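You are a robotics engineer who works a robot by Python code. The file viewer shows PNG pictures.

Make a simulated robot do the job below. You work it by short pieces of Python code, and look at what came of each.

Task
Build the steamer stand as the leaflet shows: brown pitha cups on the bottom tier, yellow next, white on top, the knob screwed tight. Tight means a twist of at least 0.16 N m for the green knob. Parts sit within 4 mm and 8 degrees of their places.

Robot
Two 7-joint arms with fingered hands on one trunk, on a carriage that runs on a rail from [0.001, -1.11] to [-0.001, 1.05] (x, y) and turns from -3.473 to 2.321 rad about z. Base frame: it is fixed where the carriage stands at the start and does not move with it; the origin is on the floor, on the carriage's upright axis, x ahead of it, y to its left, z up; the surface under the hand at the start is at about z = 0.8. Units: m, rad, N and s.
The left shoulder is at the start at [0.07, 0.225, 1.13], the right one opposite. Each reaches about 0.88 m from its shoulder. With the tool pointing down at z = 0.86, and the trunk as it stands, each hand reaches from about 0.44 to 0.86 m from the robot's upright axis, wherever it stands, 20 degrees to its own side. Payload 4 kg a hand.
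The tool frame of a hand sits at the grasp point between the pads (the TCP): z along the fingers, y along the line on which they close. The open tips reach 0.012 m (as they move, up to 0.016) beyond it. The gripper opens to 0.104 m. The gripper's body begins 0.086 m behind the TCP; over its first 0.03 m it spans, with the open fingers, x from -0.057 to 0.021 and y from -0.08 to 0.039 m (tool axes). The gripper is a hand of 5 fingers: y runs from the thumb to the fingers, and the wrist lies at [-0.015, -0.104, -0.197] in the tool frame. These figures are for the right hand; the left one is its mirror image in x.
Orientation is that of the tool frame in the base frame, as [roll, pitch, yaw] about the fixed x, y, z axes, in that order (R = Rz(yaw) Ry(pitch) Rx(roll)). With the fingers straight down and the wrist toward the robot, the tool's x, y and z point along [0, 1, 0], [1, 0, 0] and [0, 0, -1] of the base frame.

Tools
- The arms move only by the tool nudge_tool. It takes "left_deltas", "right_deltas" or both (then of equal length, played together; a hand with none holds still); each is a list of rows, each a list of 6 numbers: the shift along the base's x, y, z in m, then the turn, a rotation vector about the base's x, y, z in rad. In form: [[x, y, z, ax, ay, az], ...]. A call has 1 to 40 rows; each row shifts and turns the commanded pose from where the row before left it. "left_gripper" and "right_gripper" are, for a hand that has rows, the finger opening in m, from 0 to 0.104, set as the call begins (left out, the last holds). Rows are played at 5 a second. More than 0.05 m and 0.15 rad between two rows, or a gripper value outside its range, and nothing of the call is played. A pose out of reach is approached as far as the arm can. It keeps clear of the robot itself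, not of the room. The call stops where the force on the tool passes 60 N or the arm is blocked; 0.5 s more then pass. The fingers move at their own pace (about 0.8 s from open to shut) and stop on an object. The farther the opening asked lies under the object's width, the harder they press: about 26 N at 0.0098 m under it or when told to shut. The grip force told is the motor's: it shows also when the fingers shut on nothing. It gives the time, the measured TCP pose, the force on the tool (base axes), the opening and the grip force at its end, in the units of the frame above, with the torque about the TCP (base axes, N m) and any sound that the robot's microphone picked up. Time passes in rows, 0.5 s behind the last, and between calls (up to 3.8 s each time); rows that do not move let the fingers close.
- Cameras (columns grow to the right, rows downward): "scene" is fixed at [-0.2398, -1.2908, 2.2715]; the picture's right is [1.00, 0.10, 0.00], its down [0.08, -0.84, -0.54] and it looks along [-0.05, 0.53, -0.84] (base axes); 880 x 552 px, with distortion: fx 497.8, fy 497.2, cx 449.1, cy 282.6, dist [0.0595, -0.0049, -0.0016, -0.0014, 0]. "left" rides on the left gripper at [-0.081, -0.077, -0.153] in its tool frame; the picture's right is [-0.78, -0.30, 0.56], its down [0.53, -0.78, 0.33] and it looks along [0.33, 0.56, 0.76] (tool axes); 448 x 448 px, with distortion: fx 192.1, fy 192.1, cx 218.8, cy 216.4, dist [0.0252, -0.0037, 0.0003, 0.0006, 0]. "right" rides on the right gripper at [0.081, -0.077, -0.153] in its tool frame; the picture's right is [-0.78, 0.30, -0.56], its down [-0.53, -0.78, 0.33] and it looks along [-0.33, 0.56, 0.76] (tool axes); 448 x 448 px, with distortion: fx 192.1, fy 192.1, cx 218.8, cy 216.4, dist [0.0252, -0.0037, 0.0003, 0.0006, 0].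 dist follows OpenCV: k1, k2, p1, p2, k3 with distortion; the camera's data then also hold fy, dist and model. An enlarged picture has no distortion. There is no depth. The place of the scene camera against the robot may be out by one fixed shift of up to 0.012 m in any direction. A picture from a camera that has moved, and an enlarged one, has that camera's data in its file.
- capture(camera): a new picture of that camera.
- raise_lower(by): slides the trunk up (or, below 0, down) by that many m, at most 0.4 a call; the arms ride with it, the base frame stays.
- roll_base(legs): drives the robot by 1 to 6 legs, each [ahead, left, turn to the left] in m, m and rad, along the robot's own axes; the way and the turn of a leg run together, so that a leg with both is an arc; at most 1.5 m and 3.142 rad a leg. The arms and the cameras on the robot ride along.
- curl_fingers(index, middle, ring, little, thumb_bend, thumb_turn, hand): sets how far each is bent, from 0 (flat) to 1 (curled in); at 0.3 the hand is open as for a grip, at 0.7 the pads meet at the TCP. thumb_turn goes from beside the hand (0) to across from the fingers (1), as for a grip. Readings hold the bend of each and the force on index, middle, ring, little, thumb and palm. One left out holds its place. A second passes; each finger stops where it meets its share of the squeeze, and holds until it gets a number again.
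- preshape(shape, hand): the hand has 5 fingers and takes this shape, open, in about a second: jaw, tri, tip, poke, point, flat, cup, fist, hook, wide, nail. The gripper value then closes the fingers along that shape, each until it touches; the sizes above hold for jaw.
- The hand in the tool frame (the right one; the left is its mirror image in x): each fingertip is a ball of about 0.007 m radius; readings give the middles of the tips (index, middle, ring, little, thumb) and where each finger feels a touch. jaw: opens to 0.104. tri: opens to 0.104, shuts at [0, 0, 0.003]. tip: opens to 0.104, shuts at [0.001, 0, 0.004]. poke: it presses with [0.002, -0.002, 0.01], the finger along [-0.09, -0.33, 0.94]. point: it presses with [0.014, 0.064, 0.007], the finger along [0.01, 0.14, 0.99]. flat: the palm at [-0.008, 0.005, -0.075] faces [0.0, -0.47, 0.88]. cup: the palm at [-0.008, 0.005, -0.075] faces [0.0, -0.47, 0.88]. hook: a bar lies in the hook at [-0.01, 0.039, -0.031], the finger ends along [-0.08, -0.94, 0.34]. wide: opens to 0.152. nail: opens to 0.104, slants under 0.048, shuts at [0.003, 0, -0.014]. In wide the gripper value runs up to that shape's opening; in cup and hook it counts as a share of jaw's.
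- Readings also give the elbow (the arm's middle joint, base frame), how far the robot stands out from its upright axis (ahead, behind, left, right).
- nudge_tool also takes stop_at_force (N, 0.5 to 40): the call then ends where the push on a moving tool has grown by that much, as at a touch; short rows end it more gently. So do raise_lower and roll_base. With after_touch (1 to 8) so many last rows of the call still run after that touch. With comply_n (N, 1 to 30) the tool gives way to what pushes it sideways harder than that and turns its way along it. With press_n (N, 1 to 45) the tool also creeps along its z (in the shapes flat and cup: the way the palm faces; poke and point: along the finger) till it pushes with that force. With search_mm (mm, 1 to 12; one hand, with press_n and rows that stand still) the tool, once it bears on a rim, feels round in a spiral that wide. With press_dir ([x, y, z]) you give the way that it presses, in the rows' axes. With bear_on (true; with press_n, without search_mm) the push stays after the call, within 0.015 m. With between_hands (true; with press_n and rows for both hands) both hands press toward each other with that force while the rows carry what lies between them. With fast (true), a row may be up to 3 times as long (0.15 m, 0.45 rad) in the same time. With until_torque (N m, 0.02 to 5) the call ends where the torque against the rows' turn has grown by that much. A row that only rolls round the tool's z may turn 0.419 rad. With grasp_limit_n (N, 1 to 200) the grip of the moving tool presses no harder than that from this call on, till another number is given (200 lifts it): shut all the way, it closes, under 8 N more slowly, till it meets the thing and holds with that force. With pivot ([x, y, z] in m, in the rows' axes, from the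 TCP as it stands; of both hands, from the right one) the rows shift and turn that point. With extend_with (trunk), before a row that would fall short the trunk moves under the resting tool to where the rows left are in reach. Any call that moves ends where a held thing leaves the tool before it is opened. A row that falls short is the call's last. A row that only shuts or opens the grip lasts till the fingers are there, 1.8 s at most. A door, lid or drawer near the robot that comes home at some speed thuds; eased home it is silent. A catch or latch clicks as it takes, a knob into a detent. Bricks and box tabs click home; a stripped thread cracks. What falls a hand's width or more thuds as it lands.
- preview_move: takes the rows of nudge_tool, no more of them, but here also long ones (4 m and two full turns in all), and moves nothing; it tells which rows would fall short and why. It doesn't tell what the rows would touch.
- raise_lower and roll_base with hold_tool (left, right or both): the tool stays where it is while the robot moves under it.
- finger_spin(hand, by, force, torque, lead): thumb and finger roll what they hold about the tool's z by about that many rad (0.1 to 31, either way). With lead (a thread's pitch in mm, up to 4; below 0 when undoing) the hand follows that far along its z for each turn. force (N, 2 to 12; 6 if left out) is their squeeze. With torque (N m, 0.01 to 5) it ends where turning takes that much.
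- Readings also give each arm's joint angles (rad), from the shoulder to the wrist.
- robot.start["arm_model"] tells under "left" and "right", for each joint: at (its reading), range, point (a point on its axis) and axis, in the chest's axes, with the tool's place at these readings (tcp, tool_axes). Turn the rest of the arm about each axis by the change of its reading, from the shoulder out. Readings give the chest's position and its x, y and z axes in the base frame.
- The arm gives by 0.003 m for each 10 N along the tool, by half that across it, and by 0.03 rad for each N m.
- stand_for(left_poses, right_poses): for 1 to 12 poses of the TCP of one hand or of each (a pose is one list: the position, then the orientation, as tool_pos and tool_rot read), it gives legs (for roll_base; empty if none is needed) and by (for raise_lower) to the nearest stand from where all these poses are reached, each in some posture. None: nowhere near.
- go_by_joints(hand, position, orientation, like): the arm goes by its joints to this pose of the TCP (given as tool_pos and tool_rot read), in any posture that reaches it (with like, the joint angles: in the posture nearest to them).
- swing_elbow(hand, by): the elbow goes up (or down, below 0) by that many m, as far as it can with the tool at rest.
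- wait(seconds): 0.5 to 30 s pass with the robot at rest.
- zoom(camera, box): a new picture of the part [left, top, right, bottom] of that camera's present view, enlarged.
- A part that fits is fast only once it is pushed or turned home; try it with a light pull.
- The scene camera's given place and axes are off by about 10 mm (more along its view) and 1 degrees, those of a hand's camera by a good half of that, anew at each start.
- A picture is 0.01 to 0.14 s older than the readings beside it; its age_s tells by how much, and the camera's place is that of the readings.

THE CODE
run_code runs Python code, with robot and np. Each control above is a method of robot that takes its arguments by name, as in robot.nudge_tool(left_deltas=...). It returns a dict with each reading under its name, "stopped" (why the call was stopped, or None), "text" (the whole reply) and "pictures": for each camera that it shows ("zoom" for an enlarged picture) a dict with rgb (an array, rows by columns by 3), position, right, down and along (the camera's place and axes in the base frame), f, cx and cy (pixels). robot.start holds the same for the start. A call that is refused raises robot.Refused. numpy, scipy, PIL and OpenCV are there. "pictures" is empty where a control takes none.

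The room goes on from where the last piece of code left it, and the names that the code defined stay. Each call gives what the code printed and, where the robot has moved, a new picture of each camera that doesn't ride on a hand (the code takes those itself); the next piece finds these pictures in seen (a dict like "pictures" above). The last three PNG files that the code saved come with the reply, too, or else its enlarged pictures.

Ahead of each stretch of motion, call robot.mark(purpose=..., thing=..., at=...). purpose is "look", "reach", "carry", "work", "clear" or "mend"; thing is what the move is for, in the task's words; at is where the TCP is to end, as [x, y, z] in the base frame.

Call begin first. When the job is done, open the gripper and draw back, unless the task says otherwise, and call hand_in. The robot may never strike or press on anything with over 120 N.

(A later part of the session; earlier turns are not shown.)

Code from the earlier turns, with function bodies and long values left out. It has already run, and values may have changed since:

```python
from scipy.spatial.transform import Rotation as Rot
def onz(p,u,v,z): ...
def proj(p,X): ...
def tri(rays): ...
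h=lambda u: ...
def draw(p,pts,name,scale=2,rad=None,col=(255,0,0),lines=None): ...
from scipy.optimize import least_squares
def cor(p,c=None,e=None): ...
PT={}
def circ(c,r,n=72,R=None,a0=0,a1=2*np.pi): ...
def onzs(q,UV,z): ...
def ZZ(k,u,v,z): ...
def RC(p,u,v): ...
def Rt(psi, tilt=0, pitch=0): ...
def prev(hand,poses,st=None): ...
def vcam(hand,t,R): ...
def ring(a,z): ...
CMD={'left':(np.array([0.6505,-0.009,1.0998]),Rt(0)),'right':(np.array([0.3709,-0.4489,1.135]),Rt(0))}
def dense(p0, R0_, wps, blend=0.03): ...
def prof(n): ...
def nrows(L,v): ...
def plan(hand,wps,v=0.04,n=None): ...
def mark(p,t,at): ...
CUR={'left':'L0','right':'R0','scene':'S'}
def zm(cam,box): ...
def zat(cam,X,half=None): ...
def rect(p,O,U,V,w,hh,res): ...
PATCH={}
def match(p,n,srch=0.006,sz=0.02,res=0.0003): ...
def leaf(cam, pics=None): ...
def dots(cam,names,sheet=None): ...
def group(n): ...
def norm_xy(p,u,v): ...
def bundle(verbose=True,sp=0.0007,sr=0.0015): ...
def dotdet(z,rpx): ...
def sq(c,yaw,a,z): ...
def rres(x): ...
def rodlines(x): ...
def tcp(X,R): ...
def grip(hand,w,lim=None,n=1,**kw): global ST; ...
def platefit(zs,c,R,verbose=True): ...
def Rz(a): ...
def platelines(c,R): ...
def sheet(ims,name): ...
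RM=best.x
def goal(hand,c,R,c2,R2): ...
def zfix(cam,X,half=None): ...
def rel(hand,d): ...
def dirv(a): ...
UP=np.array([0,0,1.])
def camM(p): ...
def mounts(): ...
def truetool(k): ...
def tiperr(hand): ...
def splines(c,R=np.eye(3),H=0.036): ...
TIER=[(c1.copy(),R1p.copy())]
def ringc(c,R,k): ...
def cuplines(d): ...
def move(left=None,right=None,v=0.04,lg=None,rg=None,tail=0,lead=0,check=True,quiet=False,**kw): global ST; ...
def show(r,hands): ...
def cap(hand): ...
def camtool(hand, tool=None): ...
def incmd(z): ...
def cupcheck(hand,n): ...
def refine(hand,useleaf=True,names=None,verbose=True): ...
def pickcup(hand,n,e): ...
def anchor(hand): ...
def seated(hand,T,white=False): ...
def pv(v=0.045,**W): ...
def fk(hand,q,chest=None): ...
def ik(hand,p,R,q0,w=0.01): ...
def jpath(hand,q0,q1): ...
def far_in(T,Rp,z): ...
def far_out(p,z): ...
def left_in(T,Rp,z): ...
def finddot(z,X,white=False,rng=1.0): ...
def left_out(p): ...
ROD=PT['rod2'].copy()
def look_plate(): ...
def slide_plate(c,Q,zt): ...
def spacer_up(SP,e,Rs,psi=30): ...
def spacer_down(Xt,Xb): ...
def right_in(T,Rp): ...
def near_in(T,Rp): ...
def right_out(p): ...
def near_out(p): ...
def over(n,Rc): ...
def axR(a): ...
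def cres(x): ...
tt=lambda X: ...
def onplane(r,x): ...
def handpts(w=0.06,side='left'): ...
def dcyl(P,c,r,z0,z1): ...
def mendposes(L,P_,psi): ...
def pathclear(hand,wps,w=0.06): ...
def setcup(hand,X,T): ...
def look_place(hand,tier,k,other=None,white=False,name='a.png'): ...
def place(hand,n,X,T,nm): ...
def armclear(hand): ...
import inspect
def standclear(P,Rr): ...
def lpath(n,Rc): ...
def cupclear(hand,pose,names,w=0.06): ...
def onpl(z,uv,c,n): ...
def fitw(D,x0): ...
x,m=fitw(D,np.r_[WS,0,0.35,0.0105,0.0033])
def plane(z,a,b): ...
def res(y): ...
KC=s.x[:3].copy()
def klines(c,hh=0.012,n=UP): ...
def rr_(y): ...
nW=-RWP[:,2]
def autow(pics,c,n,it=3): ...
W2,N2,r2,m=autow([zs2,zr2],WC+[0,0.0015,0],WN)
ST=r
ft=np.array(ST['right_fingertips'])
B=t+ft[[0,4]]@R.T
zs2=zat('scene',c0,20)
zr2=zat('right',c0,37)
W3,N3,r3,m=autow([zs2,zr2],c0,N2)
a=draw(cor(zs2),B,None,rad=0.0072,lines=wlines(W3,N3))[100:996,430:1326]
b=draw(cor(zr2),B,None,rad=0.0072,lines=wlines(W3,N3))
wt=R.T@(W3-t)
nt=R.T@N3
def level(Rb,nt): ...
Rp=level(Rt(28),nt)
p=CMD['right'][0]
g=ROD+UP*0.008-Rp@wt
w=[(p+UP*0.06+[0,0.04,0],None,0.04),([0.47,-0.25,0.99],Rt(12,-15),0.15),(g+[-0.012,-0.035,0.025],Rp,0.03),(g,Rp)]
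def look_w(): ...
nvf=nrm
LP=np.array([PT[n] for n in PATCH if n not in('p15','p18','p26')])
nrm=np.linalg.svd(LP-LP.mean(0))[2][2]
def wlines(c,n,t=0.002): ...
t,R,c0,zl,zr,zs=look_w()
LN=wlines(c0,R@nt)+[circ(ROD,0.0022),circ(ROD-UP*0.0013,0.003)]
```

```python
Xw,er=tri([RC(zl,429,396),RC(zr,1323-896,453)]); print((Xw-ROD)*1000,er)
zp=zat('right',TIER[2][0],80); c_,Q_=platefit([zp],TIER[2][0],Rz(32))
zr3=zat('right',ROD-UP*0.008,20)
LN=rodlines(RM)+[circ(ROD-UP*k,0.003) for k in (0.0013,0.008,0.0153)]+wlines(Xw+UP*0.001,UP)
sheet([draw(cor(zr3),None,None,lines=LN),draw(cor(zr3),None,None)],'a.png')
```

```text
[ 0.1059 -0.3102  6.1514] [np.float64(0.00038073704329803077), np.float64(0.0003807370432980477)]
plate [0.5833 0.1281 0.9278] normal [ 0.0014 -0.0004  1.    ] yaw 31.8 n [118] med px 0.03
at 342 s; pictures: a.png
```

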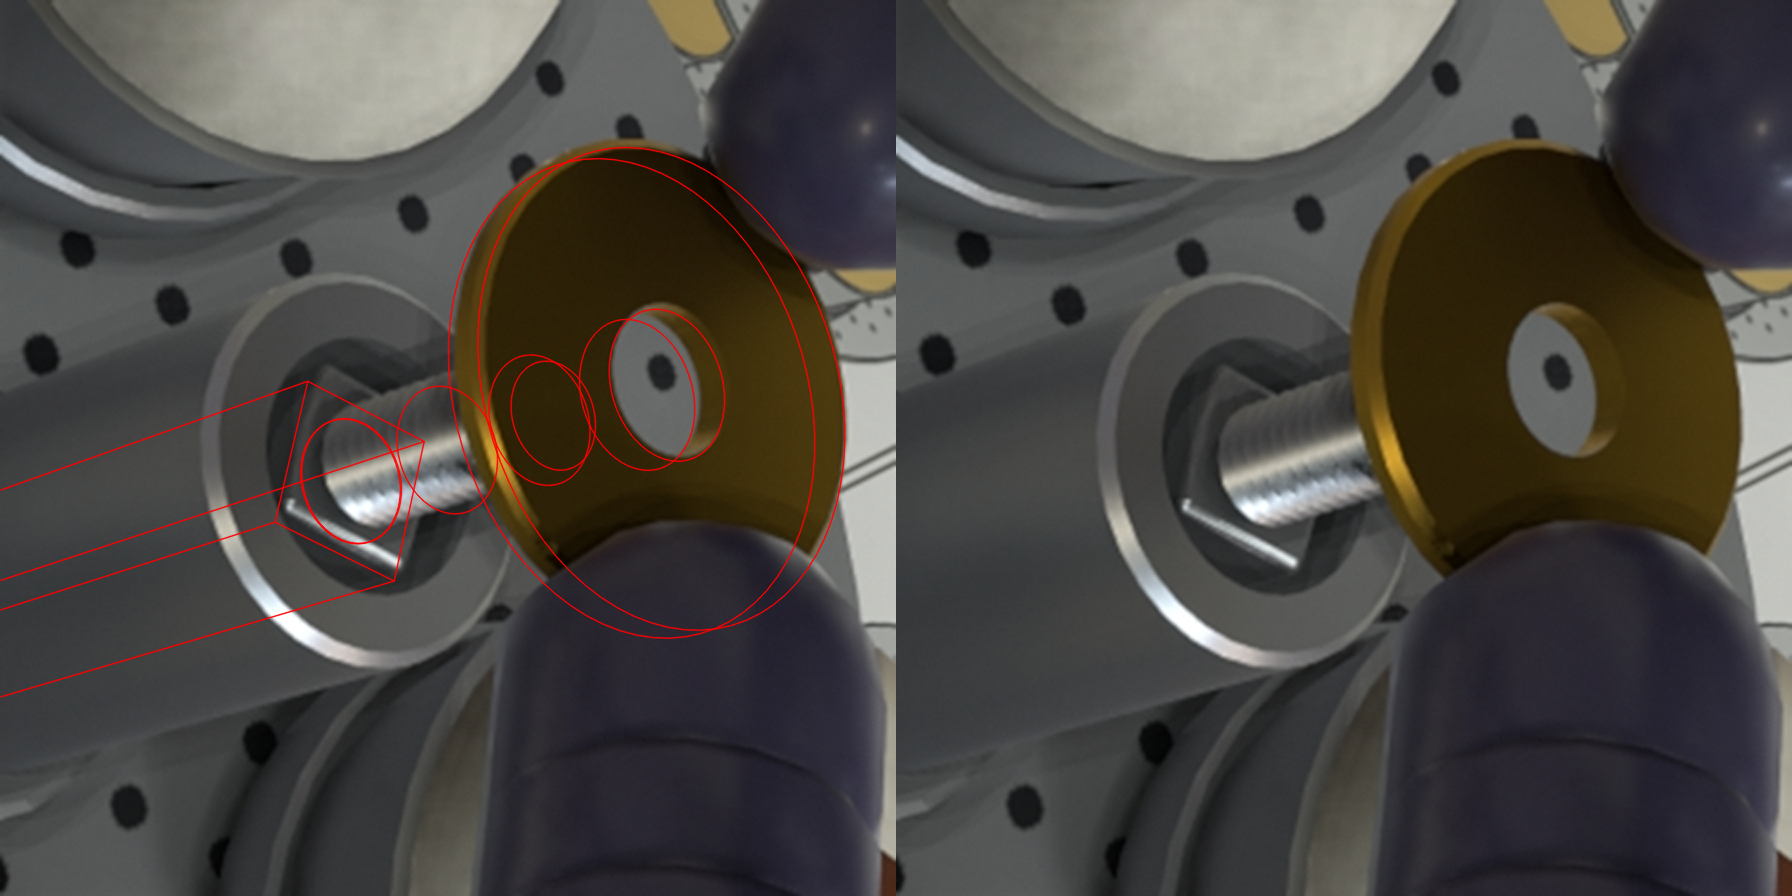

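```python
o,d=RC(zl,500,506); top=o+d*((ROD-o)@d); print((top-ROD)*1000)
sh=top-UP*0.0153
Xs,er=tri([(o,(sh-o)/np.linalg.norm(sh-o)),RC(zr3,369,465)]); print('shoulder',(Xs-ROD)*1000,er)
Xw,er=tri([RC(zl,429,396),RC(zr3,652,385)]); print('washer',(Xw-ROD)*1000,er)
print('washer-rod',(Xw-Xs)*1000)
# by heights from the left view
print((onz(cor(zr3),h(369),h(465),sh[2])-ROD)*1000,(onz(cor(zr3),h(652),h(385),ROD[2]+0.0062)-ROD)*1000)
```

```text
[-0.017  -0.01    0.0718]
shoulder [  0.7119  -0.163  -15.0427] [np.float64(0.0004716680099577212), np.float64(0.0004716680099576372)]
washer [-0.0115 -0.32    6.1028] [np.float64(0.0002779317886633491), np.float64(0.0002779317886632881)]
washer-rod [-0.7235 -0.1571 21.1454]
[  1.3271   0.039  -15.2282] [ 0.1853 -0.148   6.2   ]
at 342 s; pictures: none, as the robot has not moved
```

```python
mark('carry','washer',CMD['right'][0]-UP*0.0187)
d=np.array([0.0003,0.0,0])
r=move(right=[(CMD['right'][0]+d-UP*0.002,None,0.001),rel('right',d-UP*0.0185)],v=0.003,stop_at_force=1.8)
zl=zfix('left',ROD-UP*0.006,22); zr=incmd(zat('right',ROD-UP*0.008,25))
sheet([draw(cor(zl),None,None),draw(cor(zr),None,None)],'a.png')
```

```text
right [0.5871 0.1216 0.9732] err [ 1.  -1.5 -0.1] F [0.9, 0.5, -0.5] T [-0.01, -0.03, 0.0] open 0.0134 grip 5.2 [5.8, 0.0, 0.0, 0.0, 5.8, 0.0] elbow [0.4048, -0.2384, 1.1859]
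at 344 s; pictures: scene, a.png
```

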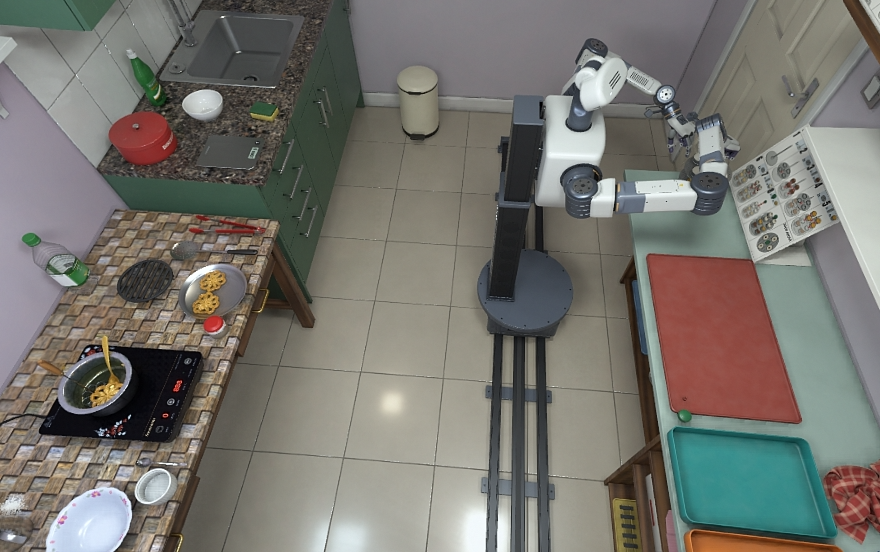

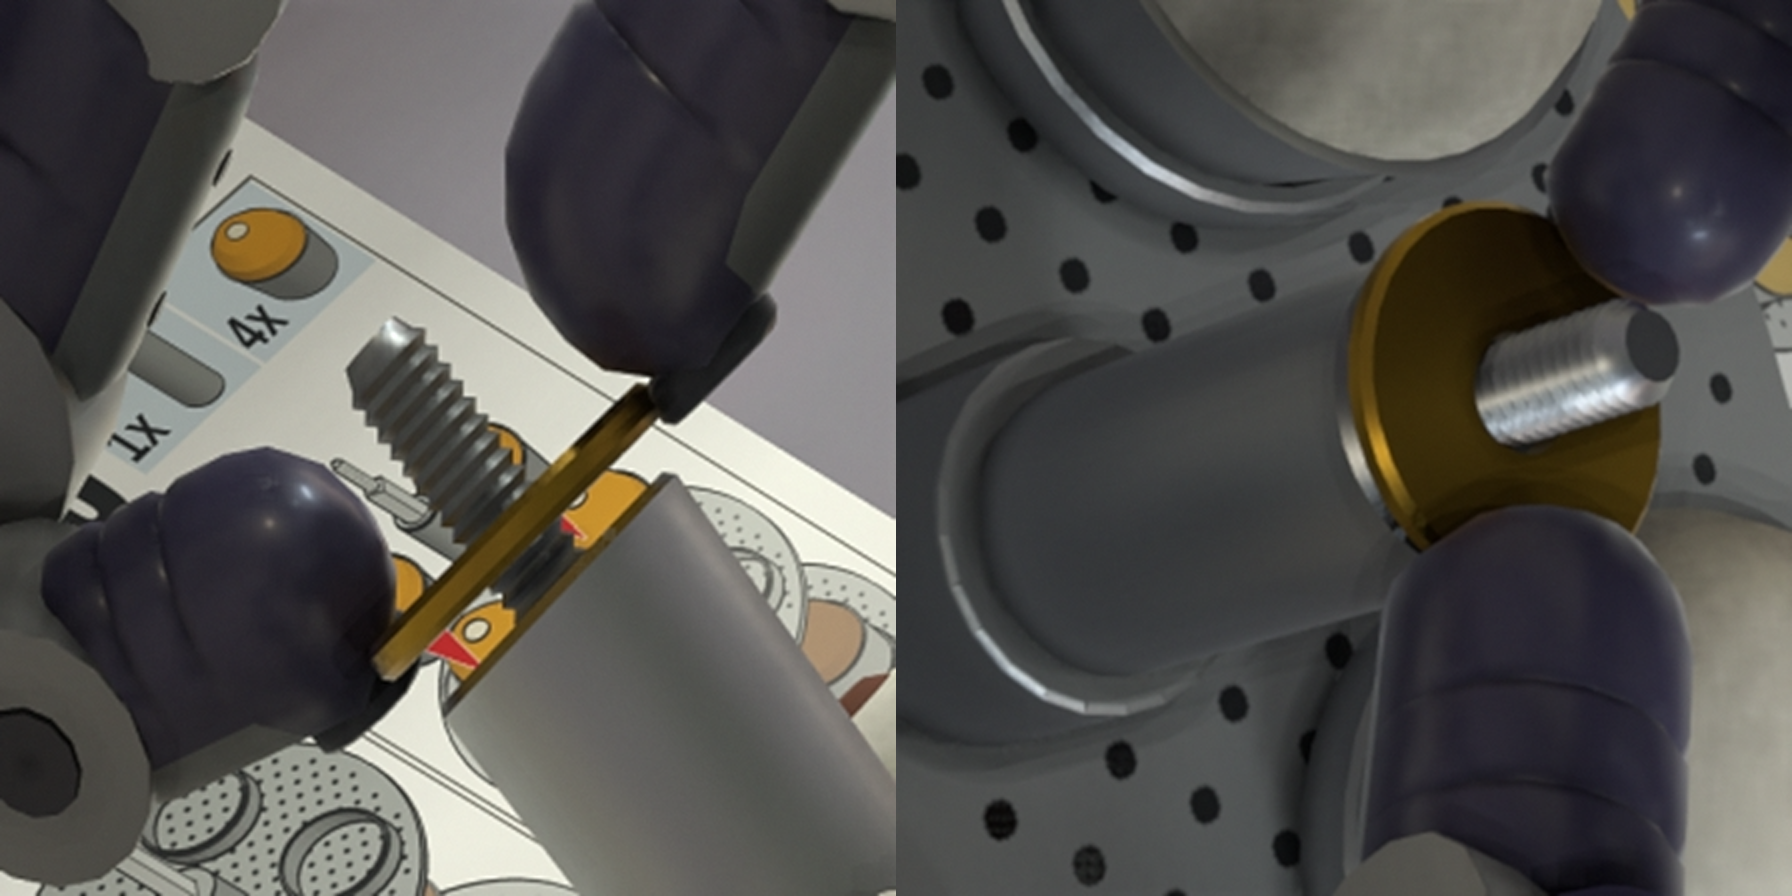

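```python
r=move(right=[rel('right',-UP*0.0023)],v=0.002,stop_at_force=1.8)
p=CMD['right'][0].copy()
mark('clear','washer',p+UP*0.05)
grip('right',0.028)
Rk=Rt(0); KP=KC-UP*0.006
w=[(p+UP*0.04,None,0.015),(p+UP*0.05+dirv(-105)*0.11,Rt(22),0.06),([0.43,-0.45,0.97],Rt(8),0.15),(tcp(KP+[0,0.03,0.085],Rk),Rk,0.04),(tcp(KP+UP*0.055,Rk),Rk)]
print(pv(right=w+[(tcp(KP,Rk),Rk)]))
mark('reach','green knob',tcp(KP,Rk))
r=move(right=w,v=0.045)
r=robot.preshape(shape='tip',hand='right'); ST=r
cap('right'); refine('right'); cap('left'); refine('left')
zl=zat('left',ROD-UP*0.008,22); zk1=zat('right',KC,37); zk=zat('scene',KC,20); zs=zat('scene',ROD,20)
KDIM=(0.0178,0.0119,0.0033)
def klines(c,hh=0.012,n=UP):
    R=axR(n) if abs(n[2])<0.99999 else np.eye(3)
    return [circ(c,KDIM[0],R=R),circ(c-n*hh,KDIM[0],R=R),circ(c+n*KDIM[2],KDIM[1],R=R)]
sheet([draw(cor(zl),None,None),draw(cor(zs),None,None)[100:996,430:1326],draw(cor(zk1),None,None,lines=klines(KC)),draw(cor(zk),None,None,lines=klines(KC))[100:996,430:1326]],'a.png')
```

```text
right [0.5864 0.1223 0.972 ] err [ 0.3 -0.8  1. ] F [-0.8, -0.3, 1.8] T [-0.01, 0.06, 0.0] open 0.0135 grip 5.6 [6.4, 0.0, 0.0, 0.1, 6.6, 0.0] elbow [0.4088, -0.2377, 1.1846]
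right [0.5861 0.1217 0.9714] err [ 0.  -1.4  0.4] F [-0.6, 0.1, -1.0] T [-0.02, 0.02, 0.02] open 0.0283 grip 0.1 [0.0, 0.0, 0.0, 0.1, 0.0, 0.0] elbow [0.4088, -0.2377, 1.1846]
[0.002, 0.0222, -0.0132] [0.0018, -0.0215, -0.0147]
(26, ['every row is in reach'])
right [ 0.3987 -0.7734  0.8774] err [ 0.5 -1.5  0.9] F [-0.3, -0.5, 0.0] T [0.06, 0.0, 0.03] open 0.0283 grip 0.2 [0.0, 0.0, 0.0, 0.1, 0.1, 0.0] elbow [0.0677, -0.5636, 1.1222]
R49 0 [] true-cmd [ 2.  -0.5 -1. ] [ 0.003 -0.005  0.002]
L41 8 [] true-cmd [-0.7  0.6 -2.3] [0.001 0.002 0.001]
at 362 s; pictures: scene, a.png
```

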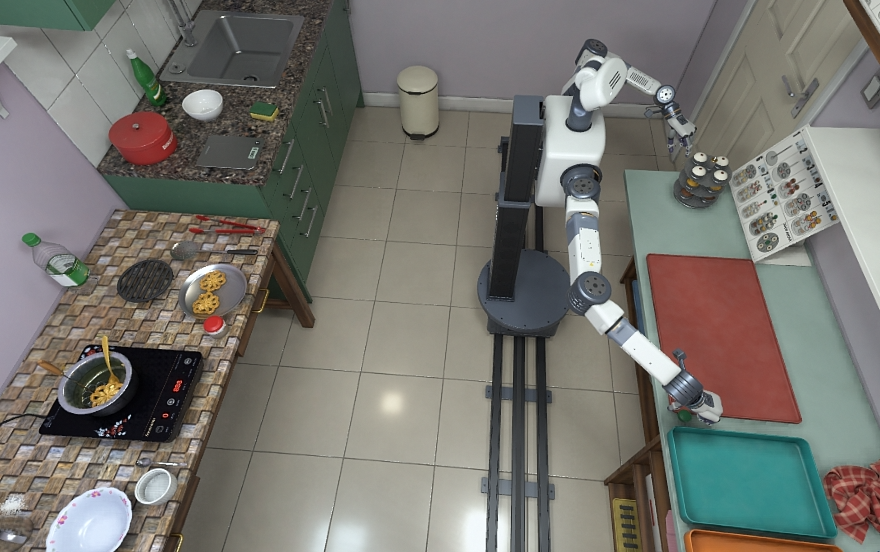

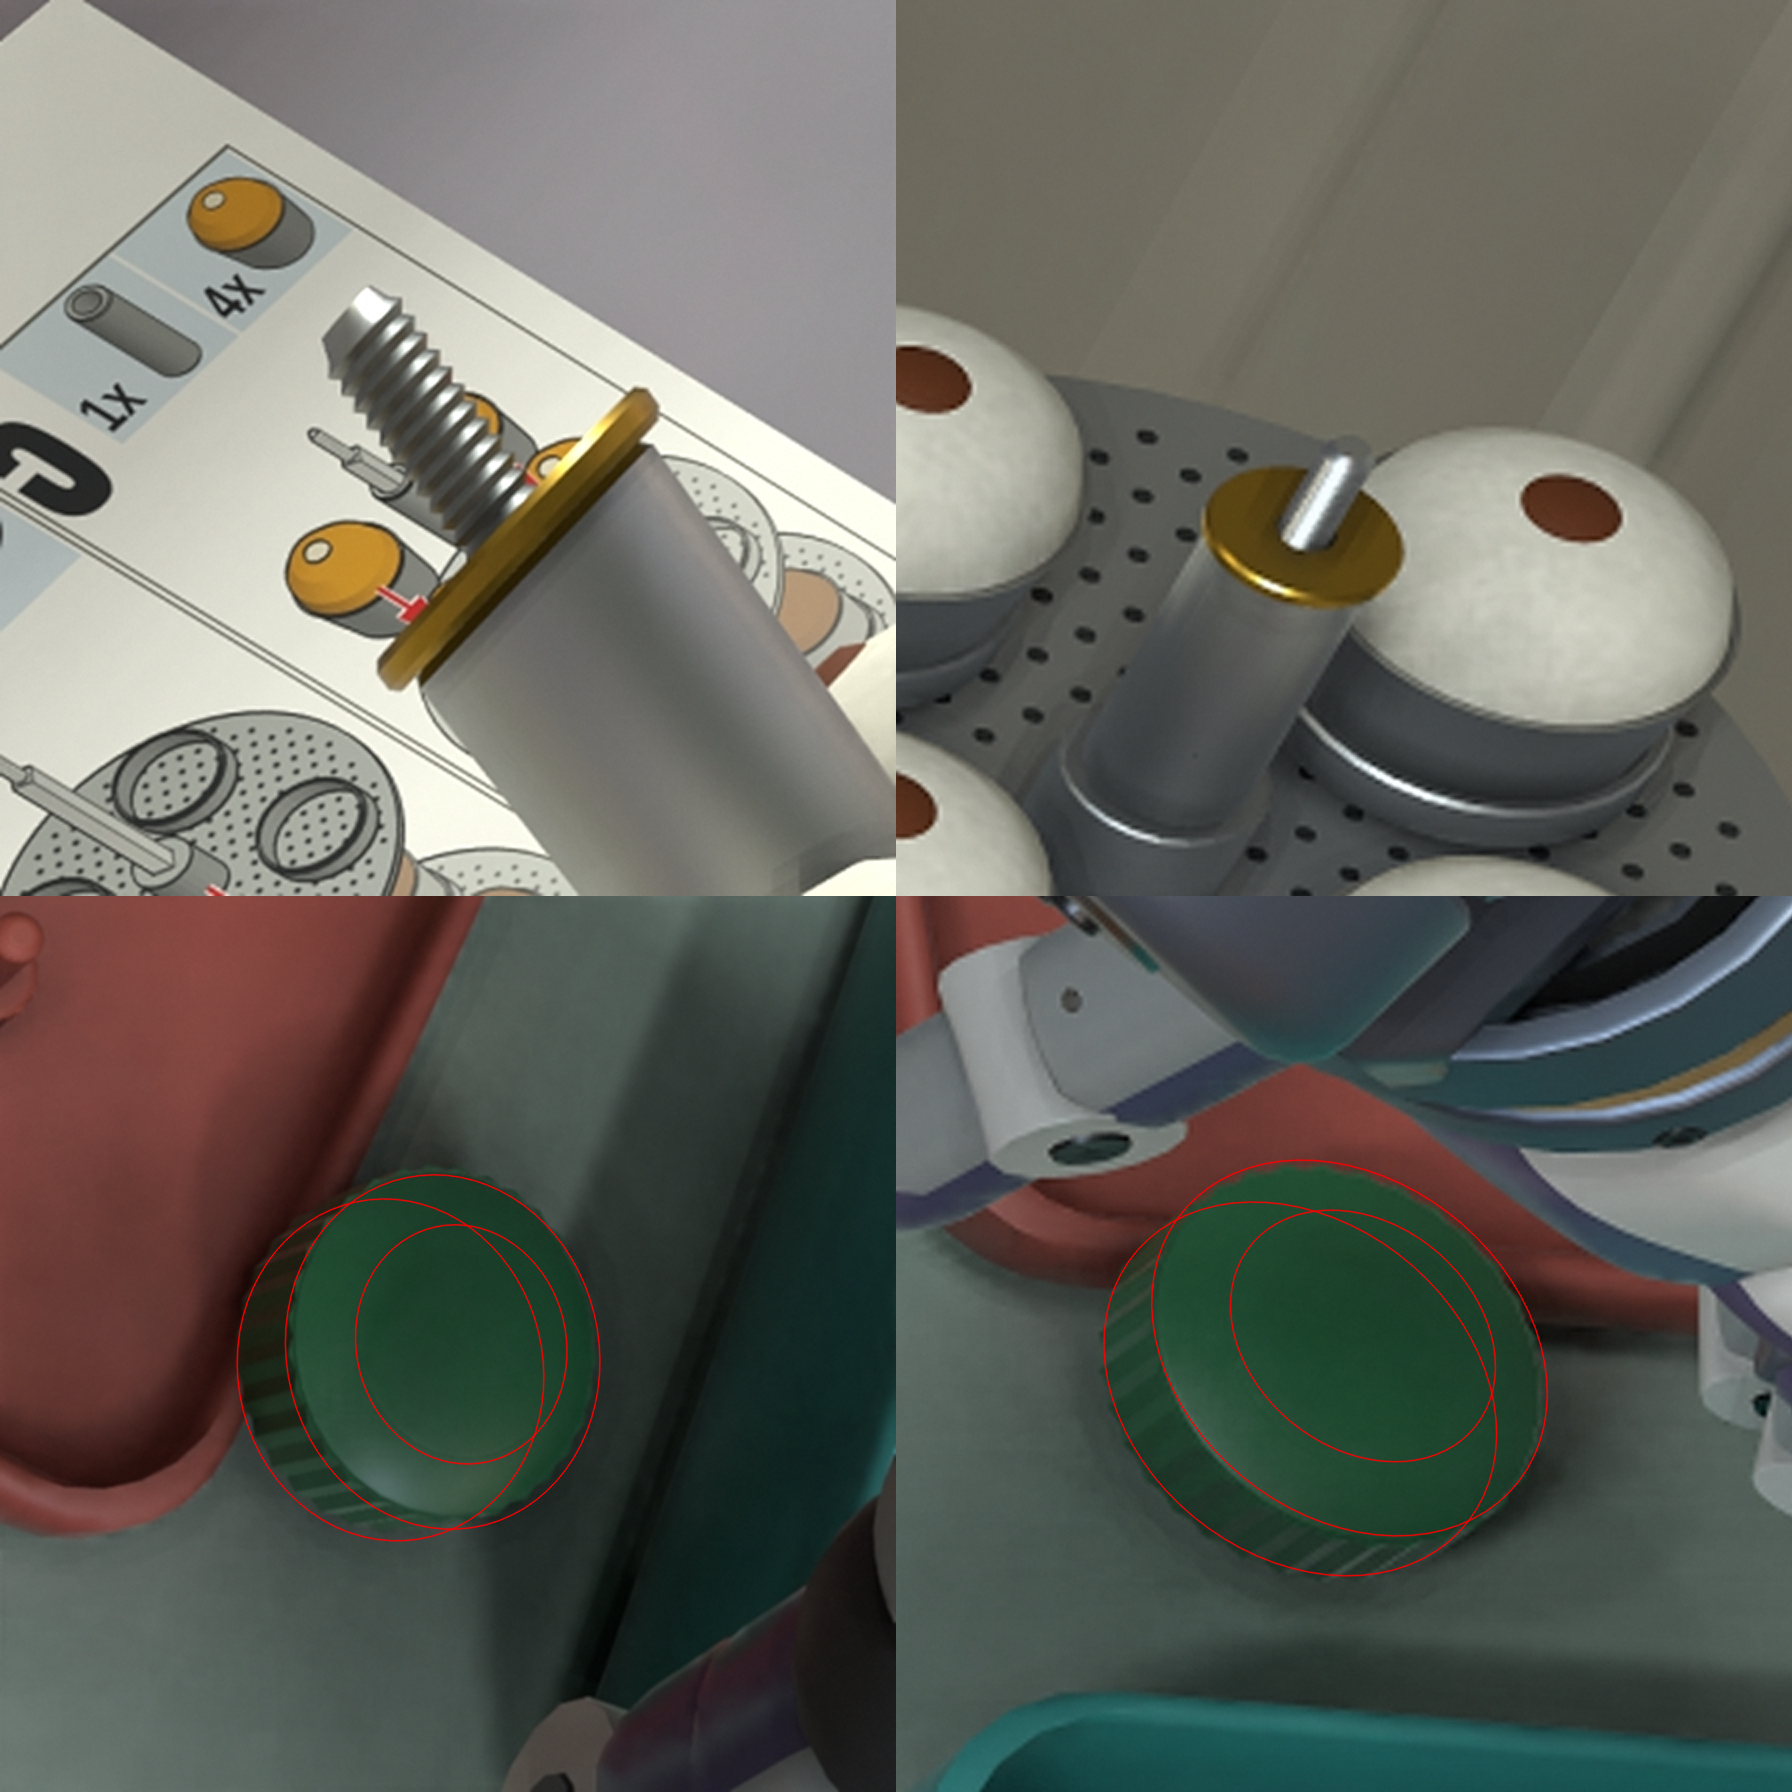

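```python
KC=KC+[0.0003,-0.0003,0]; KP=KC-UP*0.006
e=np.array([0.001,-0.001,0.0])
r=move(right=[(tcp(KP,Rk)-e,Rk)],v=0.016,rg=0.048)
cap('right'); refine('right'); t,R=truetool(CUR['right']); ft=np.array(ST['right_fingertips']); B=t+ft[[0,4]]@R.T; print(ft[[0,4]],R.T@(KP-t))
zk1=zat('right',KC,37); zk=zat('scene',KC,22)
sheet([draw(cor(zk1),B,None,rad=0.0072,lines=klines(KC)),draw(cor(zk),B,None,rad=0.0072,lines=klines(KC))[100:996,430:1326]],'a.png')
```

```text
right [ 0.3986 -0.7728  0.8224] err [ 1.1 -1.6  0.9] F [0.8, 0.4, 0.4] T [0.04, 0.01, -0.01] open 0.0468 grip 0.0 [0.0, 0.0, 0.0, 0.0, 0.1, 0.1] elbow [0.0861, -0.5675, 1.119]
R50 0 [] true-cmd [ 1.3  0.1 -0.5] [ 0.003 -0.002  0.004]
[[-0.0002  0.0311  0.0041]
 [-0.0007 -0.0321  0.0034]] [-0.0011 -0.0007  0.003 ]
at 366 s; pictures: scene, a.png
```

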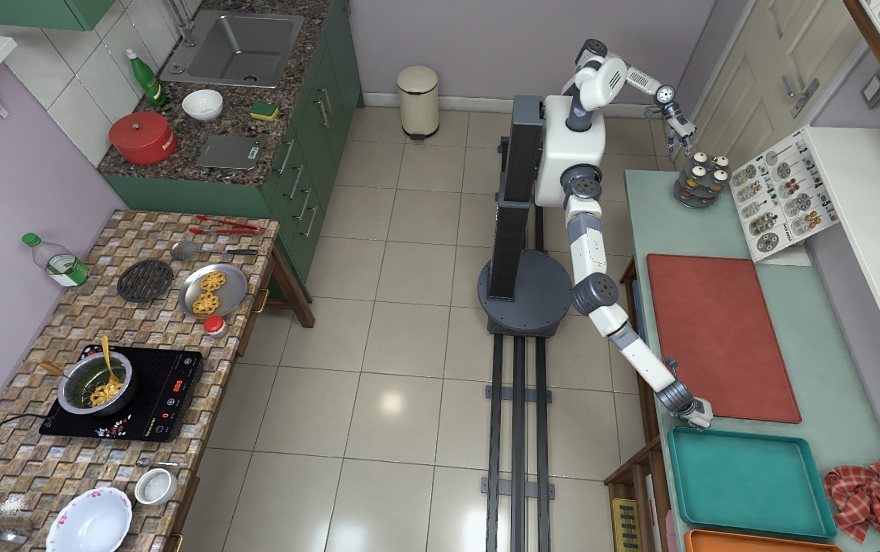

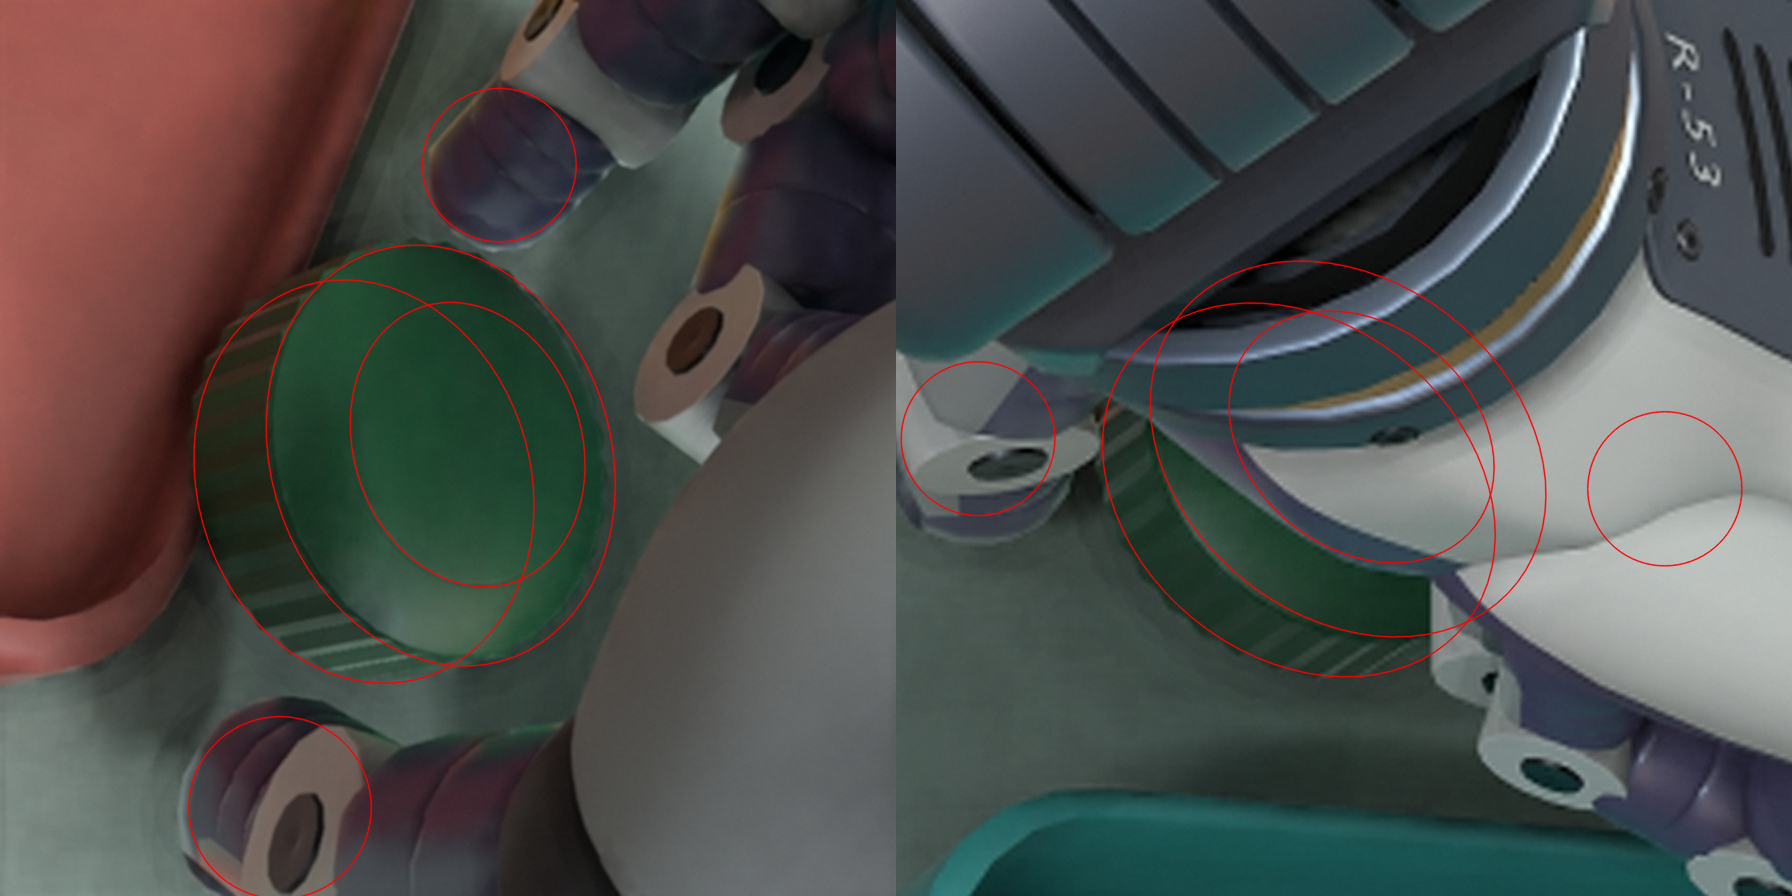

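```python
r=grip('right',0.0,10)
Rp=Rt(28); p=CMD['right'][0]
g=tcp(ROD+UP*(0.0185+0.006),Rp)
mark('carry','green knob',g-UP*0.007)
w=[(p+UP*0.06,None,0.03),([0.47,-0.28,1.0],Rt(15),0.15),(g+[-0.012,-0.035,0.022],Rp,0.03),(g,Rp)]
print(pv(right=w+[(g-UP*0.02,Rp)])); pathclear('right',w,0.036)
r=move(right=w,v=0.045)
cap('right'); refine('right'); cap('left'); refine('left'); t,R=truetool(CUR['right']); ft=np.array(ST['right_fingertips']); print(ft[[0,4]],ST['right_joint angles'])
c0=t+R@[0,ft[[0,4],1].mean(),0.0035]+UP*0.006; print((c0-ROD)*1000)
zl=zat('left',ROD+UP*0.014,30); zr=zat('right',c0,37)
LN=klines(c0)+[circ(c0-UP*0.0245,0.008),circ(ROD,0.0022)]
sheet([draw(cor(zl),None,None,lines=LN),draw(cor(zr),None,None,lines=LN),draw(cor(zl),None,None),draw(cor(zr),None,None)],'a.png')
```

```text
right [ 0.3986 -0.7728  0.8223] err [ 1.1 -1.6  0.8] F [-0.4, 0.0, 0.5] T [-0.01, 0.03, -0.01] open 0.03 grip 9.4 [9.9, 0.0, 0.1, 0.0, 9.8, 0.0] elbow [0.0861, -0.5675, 1.119]
[0.0005, 0.0222, 0.0048] [-0.0002, -0.0215, 0.0031]
(26, ['every row is in reach'])
right path: stand 24.4 mm at 79, lowest 0.8100
right [0.5833 0.1253 1.02  ] err [-0.1 -2.2  0.6] F [-1.0, -0.1, 0.2] T [0.04, 0.02, 0.02] open 0.0289 grip 10.0 [8.6, 0.0, 0.1, 0.0, 8.6, 0.0] elbow [0.4042, -0.2412, 1.1881]
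R51 9 [] true-cmd [ 0.2 -0.4  0.6] [ 0.    -0.003 -0.001]
L42 8 [] true-cmd [-0.7  0.7 -2.2] [0.001 0.002 0.001]
[[ 0.0008  0.0213  0.0047]
 [ 0.0005 -0.0223  0.0029]] [1.752, 0.108, -1.534, 1.433, 1.239, -1.229, 0.918]
[ 0.0821 -0.4767 31.105 ]
at 373 s; pictures: scene, a.png
```

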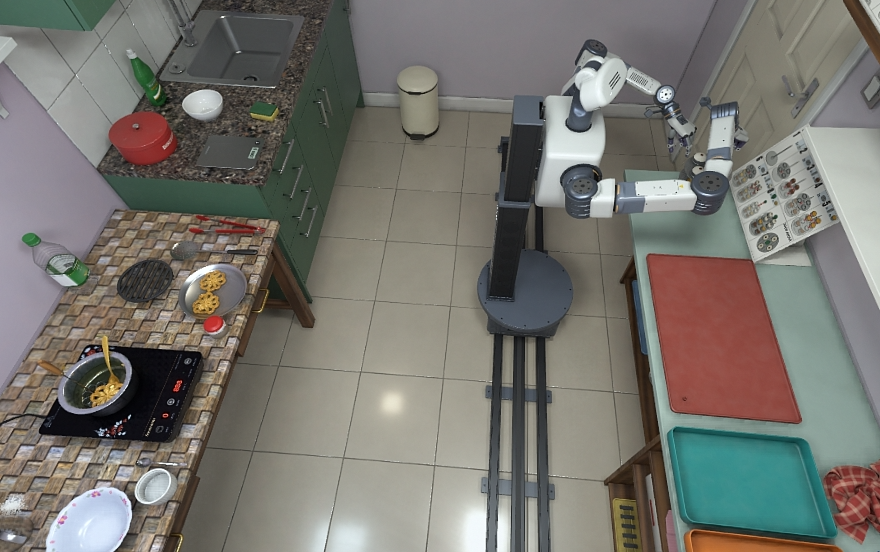

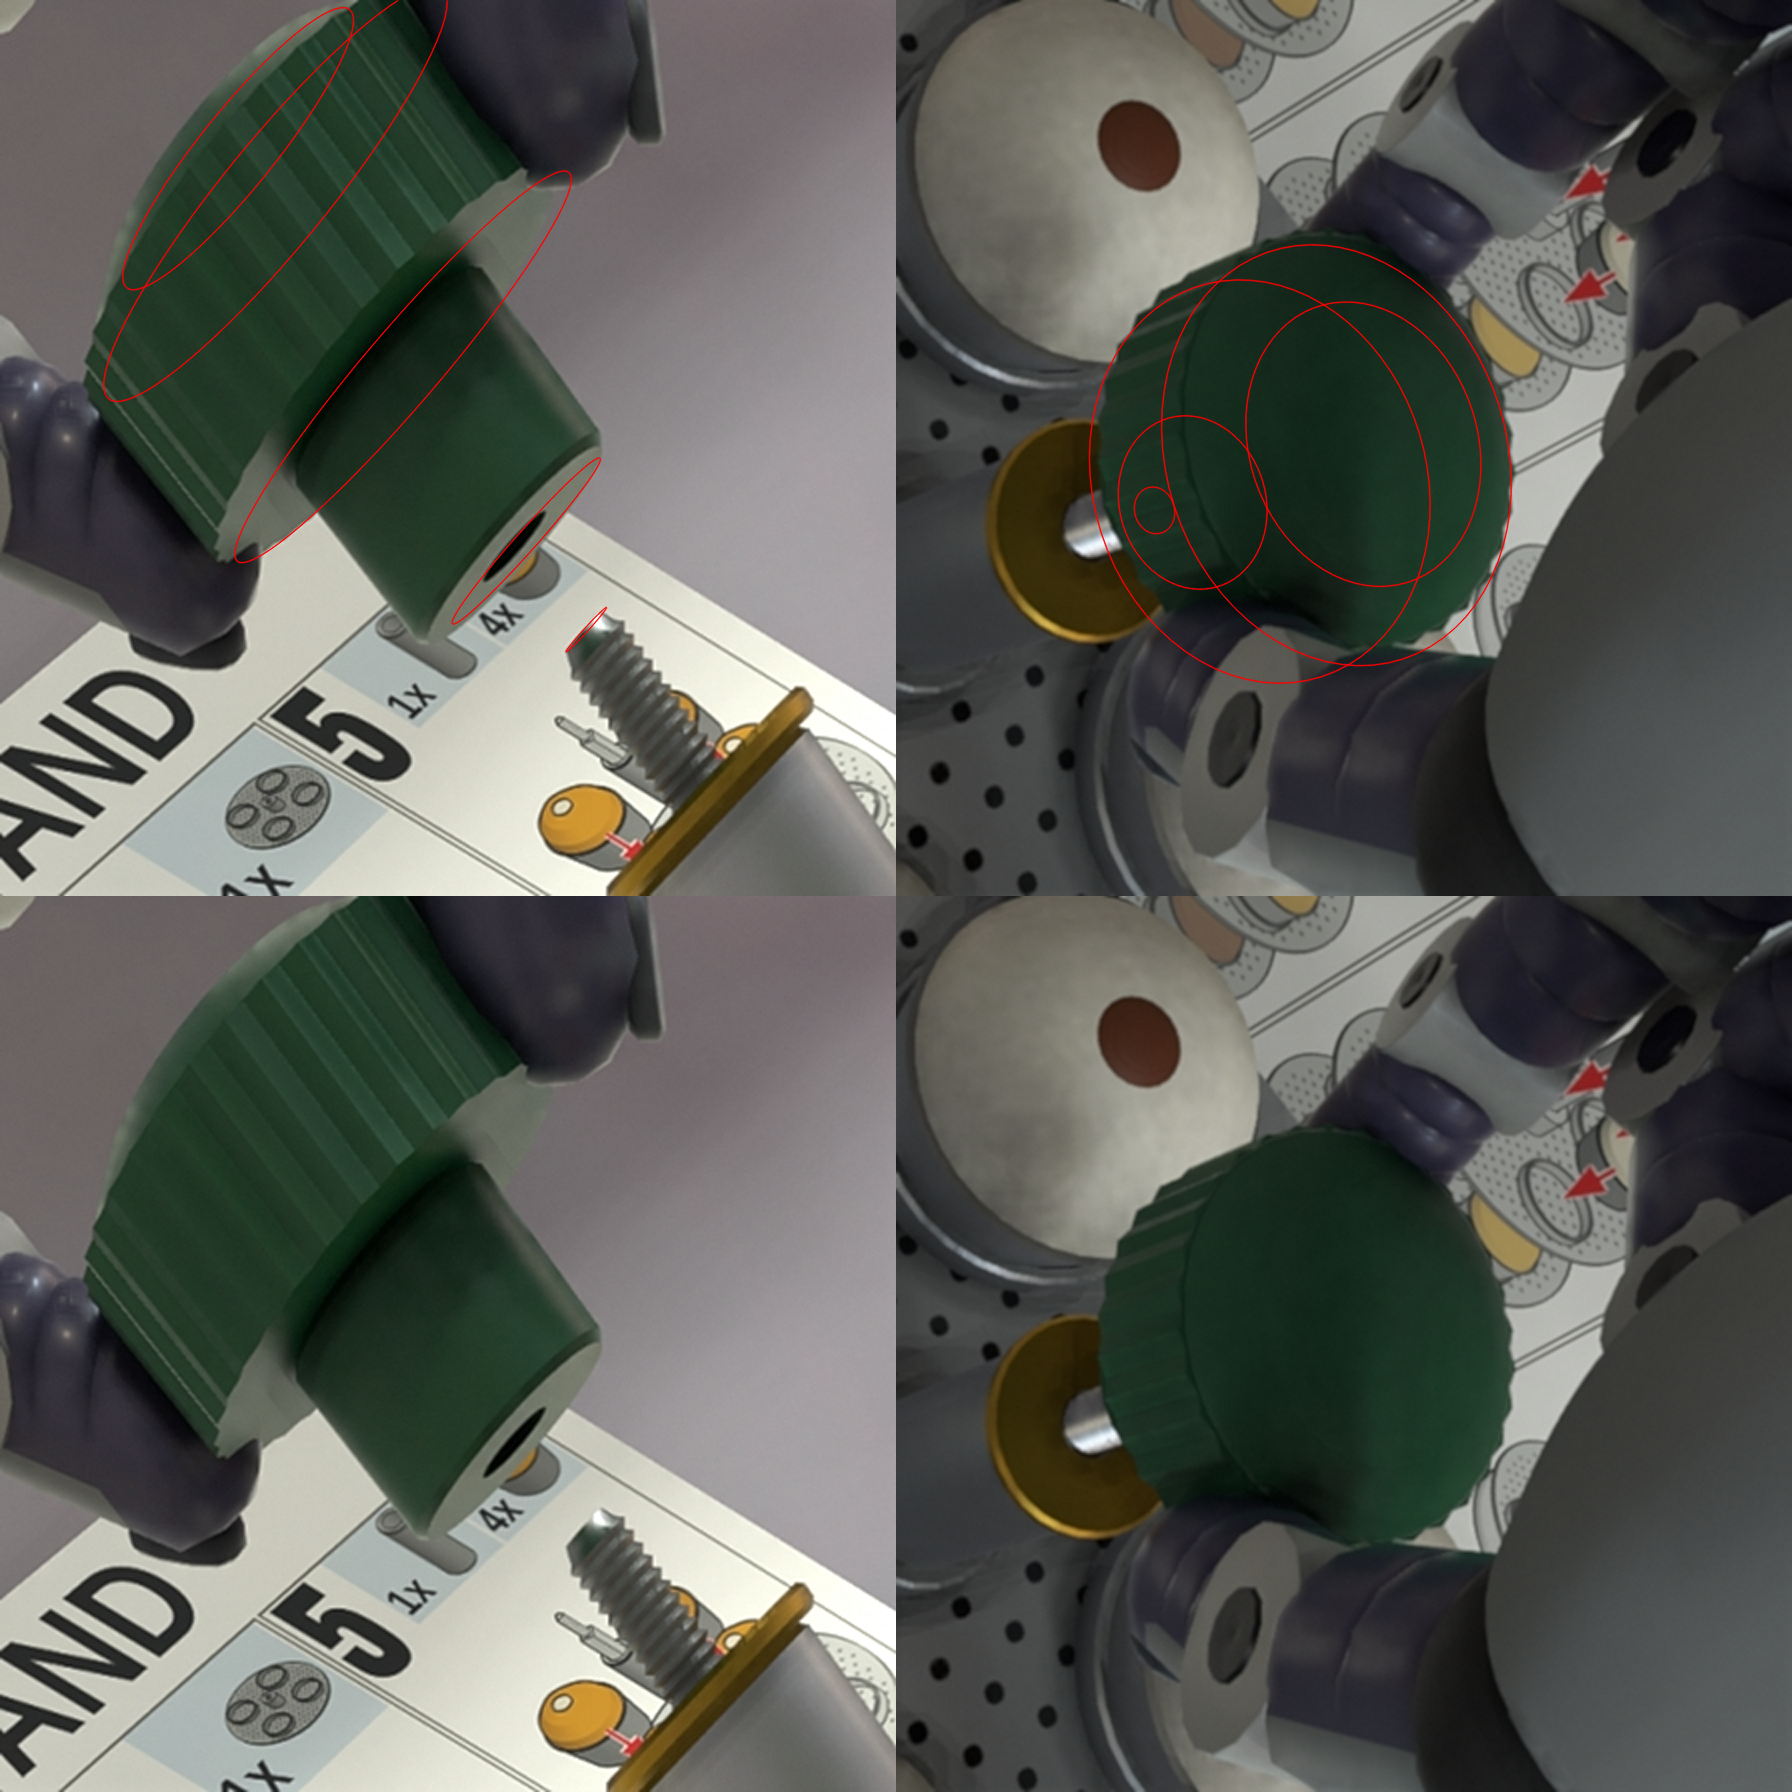

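```python
Rtop=np.array([(1185,420),(1195,335),(1230,272),(1310,231),(1400,248),(1470,315),(1505,400),(1513,480),(1495,560),(1450,625),(1350,647),(1270,600),(1205,520)])-[896,0]
Rlow=np.array([(1099,455),(1106,390),(1135,315),(1110,520),(1140,580)])-[896,0]
Llow=np.array([(220,560),(228,513),(265,432),(414,253),(452,219),(490,190),(526,170),(552,200),(515,268),(300,520)])
Ltop=np.array([(85,385),(86,355),(93,330),(128,262),(192,170),(232,122),(275,75),(315,40)])
Lbot=np.array([(429,640),(436,610),(500,530),(560,468),(595,446),(598,470),(560,535),(480,610)])
Lhole=np.array([(484,581),(546,511),(509,541),(521,552)])
def cdist(z,uv,c,n,r):
    P=proj(cor(z),circ(c,r,360,R=axR(n+[1e-6,0,0]))); return np.min(np.linalg.norm(P[None]-h(np.array(uv))[:,None],axis=2),1)*np.linalg.norm(c-z['position'])/z['f']
def kres(y):
    c=y[:3]; n=nvf(*y[3:5]); Rk_,hh,L,rb,rh=y[5:]
    return np.r_[cdist(zr,Rtop,c+n*(L+hh),n,Rk_),cdist(zr,Rlow,c+n*L,n,Rk_),cdist(zl,Llow,c+n*L,n,Rk_),cdist(zl,Ltop,c+n*(L+hh),n,Rk_),cdist(zl,Lbot,c,n,rb),cdist(zl,Lhole,c,n,rh)*2]
sk=least_squares(kres,np.r_[c0-UP*0.0245,0,0,0.0177,0.012,0.0125,0.0088,0.0033],x_scale=[1e-3]*3+[.05,.05]+[1e-3]*5,loss='cauchy',f_scale=2e-4,diff_step=None,method='trf')
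y=sk.x; print((y[:3]-ROD)*1000,y[3:5],y[5:]*1000,np.median(np.abs(sk.fun))*1000)
KB=y[:3].copy(); KNn=nvf(*y[3:5]); KD=y[5:].copy()
def kl(c,n):
    R_=axR(n+[1e-6,0,0]); Rk_,hh,L,rb,rh=KD
    return [circ(c+n*(L+hh),Rk_,R=R_),circ(c+n*L,Rk_,R=R_),circ(c,rb,R=R_),circ(c,rh,R=R_)]
LN=kl(KB,KNn)+[circ(ROD-UP*k,0.003) for k in(0.0013,0.0115)]+[circ(ROD-UP*0.0115,0.0108)]
sheet([draw(cor(zl),None,None,lines=LN),draw(cor(zr),None,None,lines=LN)],'a.png'); print('in tool',R.T@(KB-t),R.T@KNn)
```

```text
[0.4161 0.4473 6.8155] [0.0331 0.0004] [17.5942 12.1175 13.2367  9.4038  3.6381] 0.31974281209598315
in tool [0.0007 0.0002 0.0218] [-0.0161  0.032  -0.9994]
at 373 s; pictures: a.png
```

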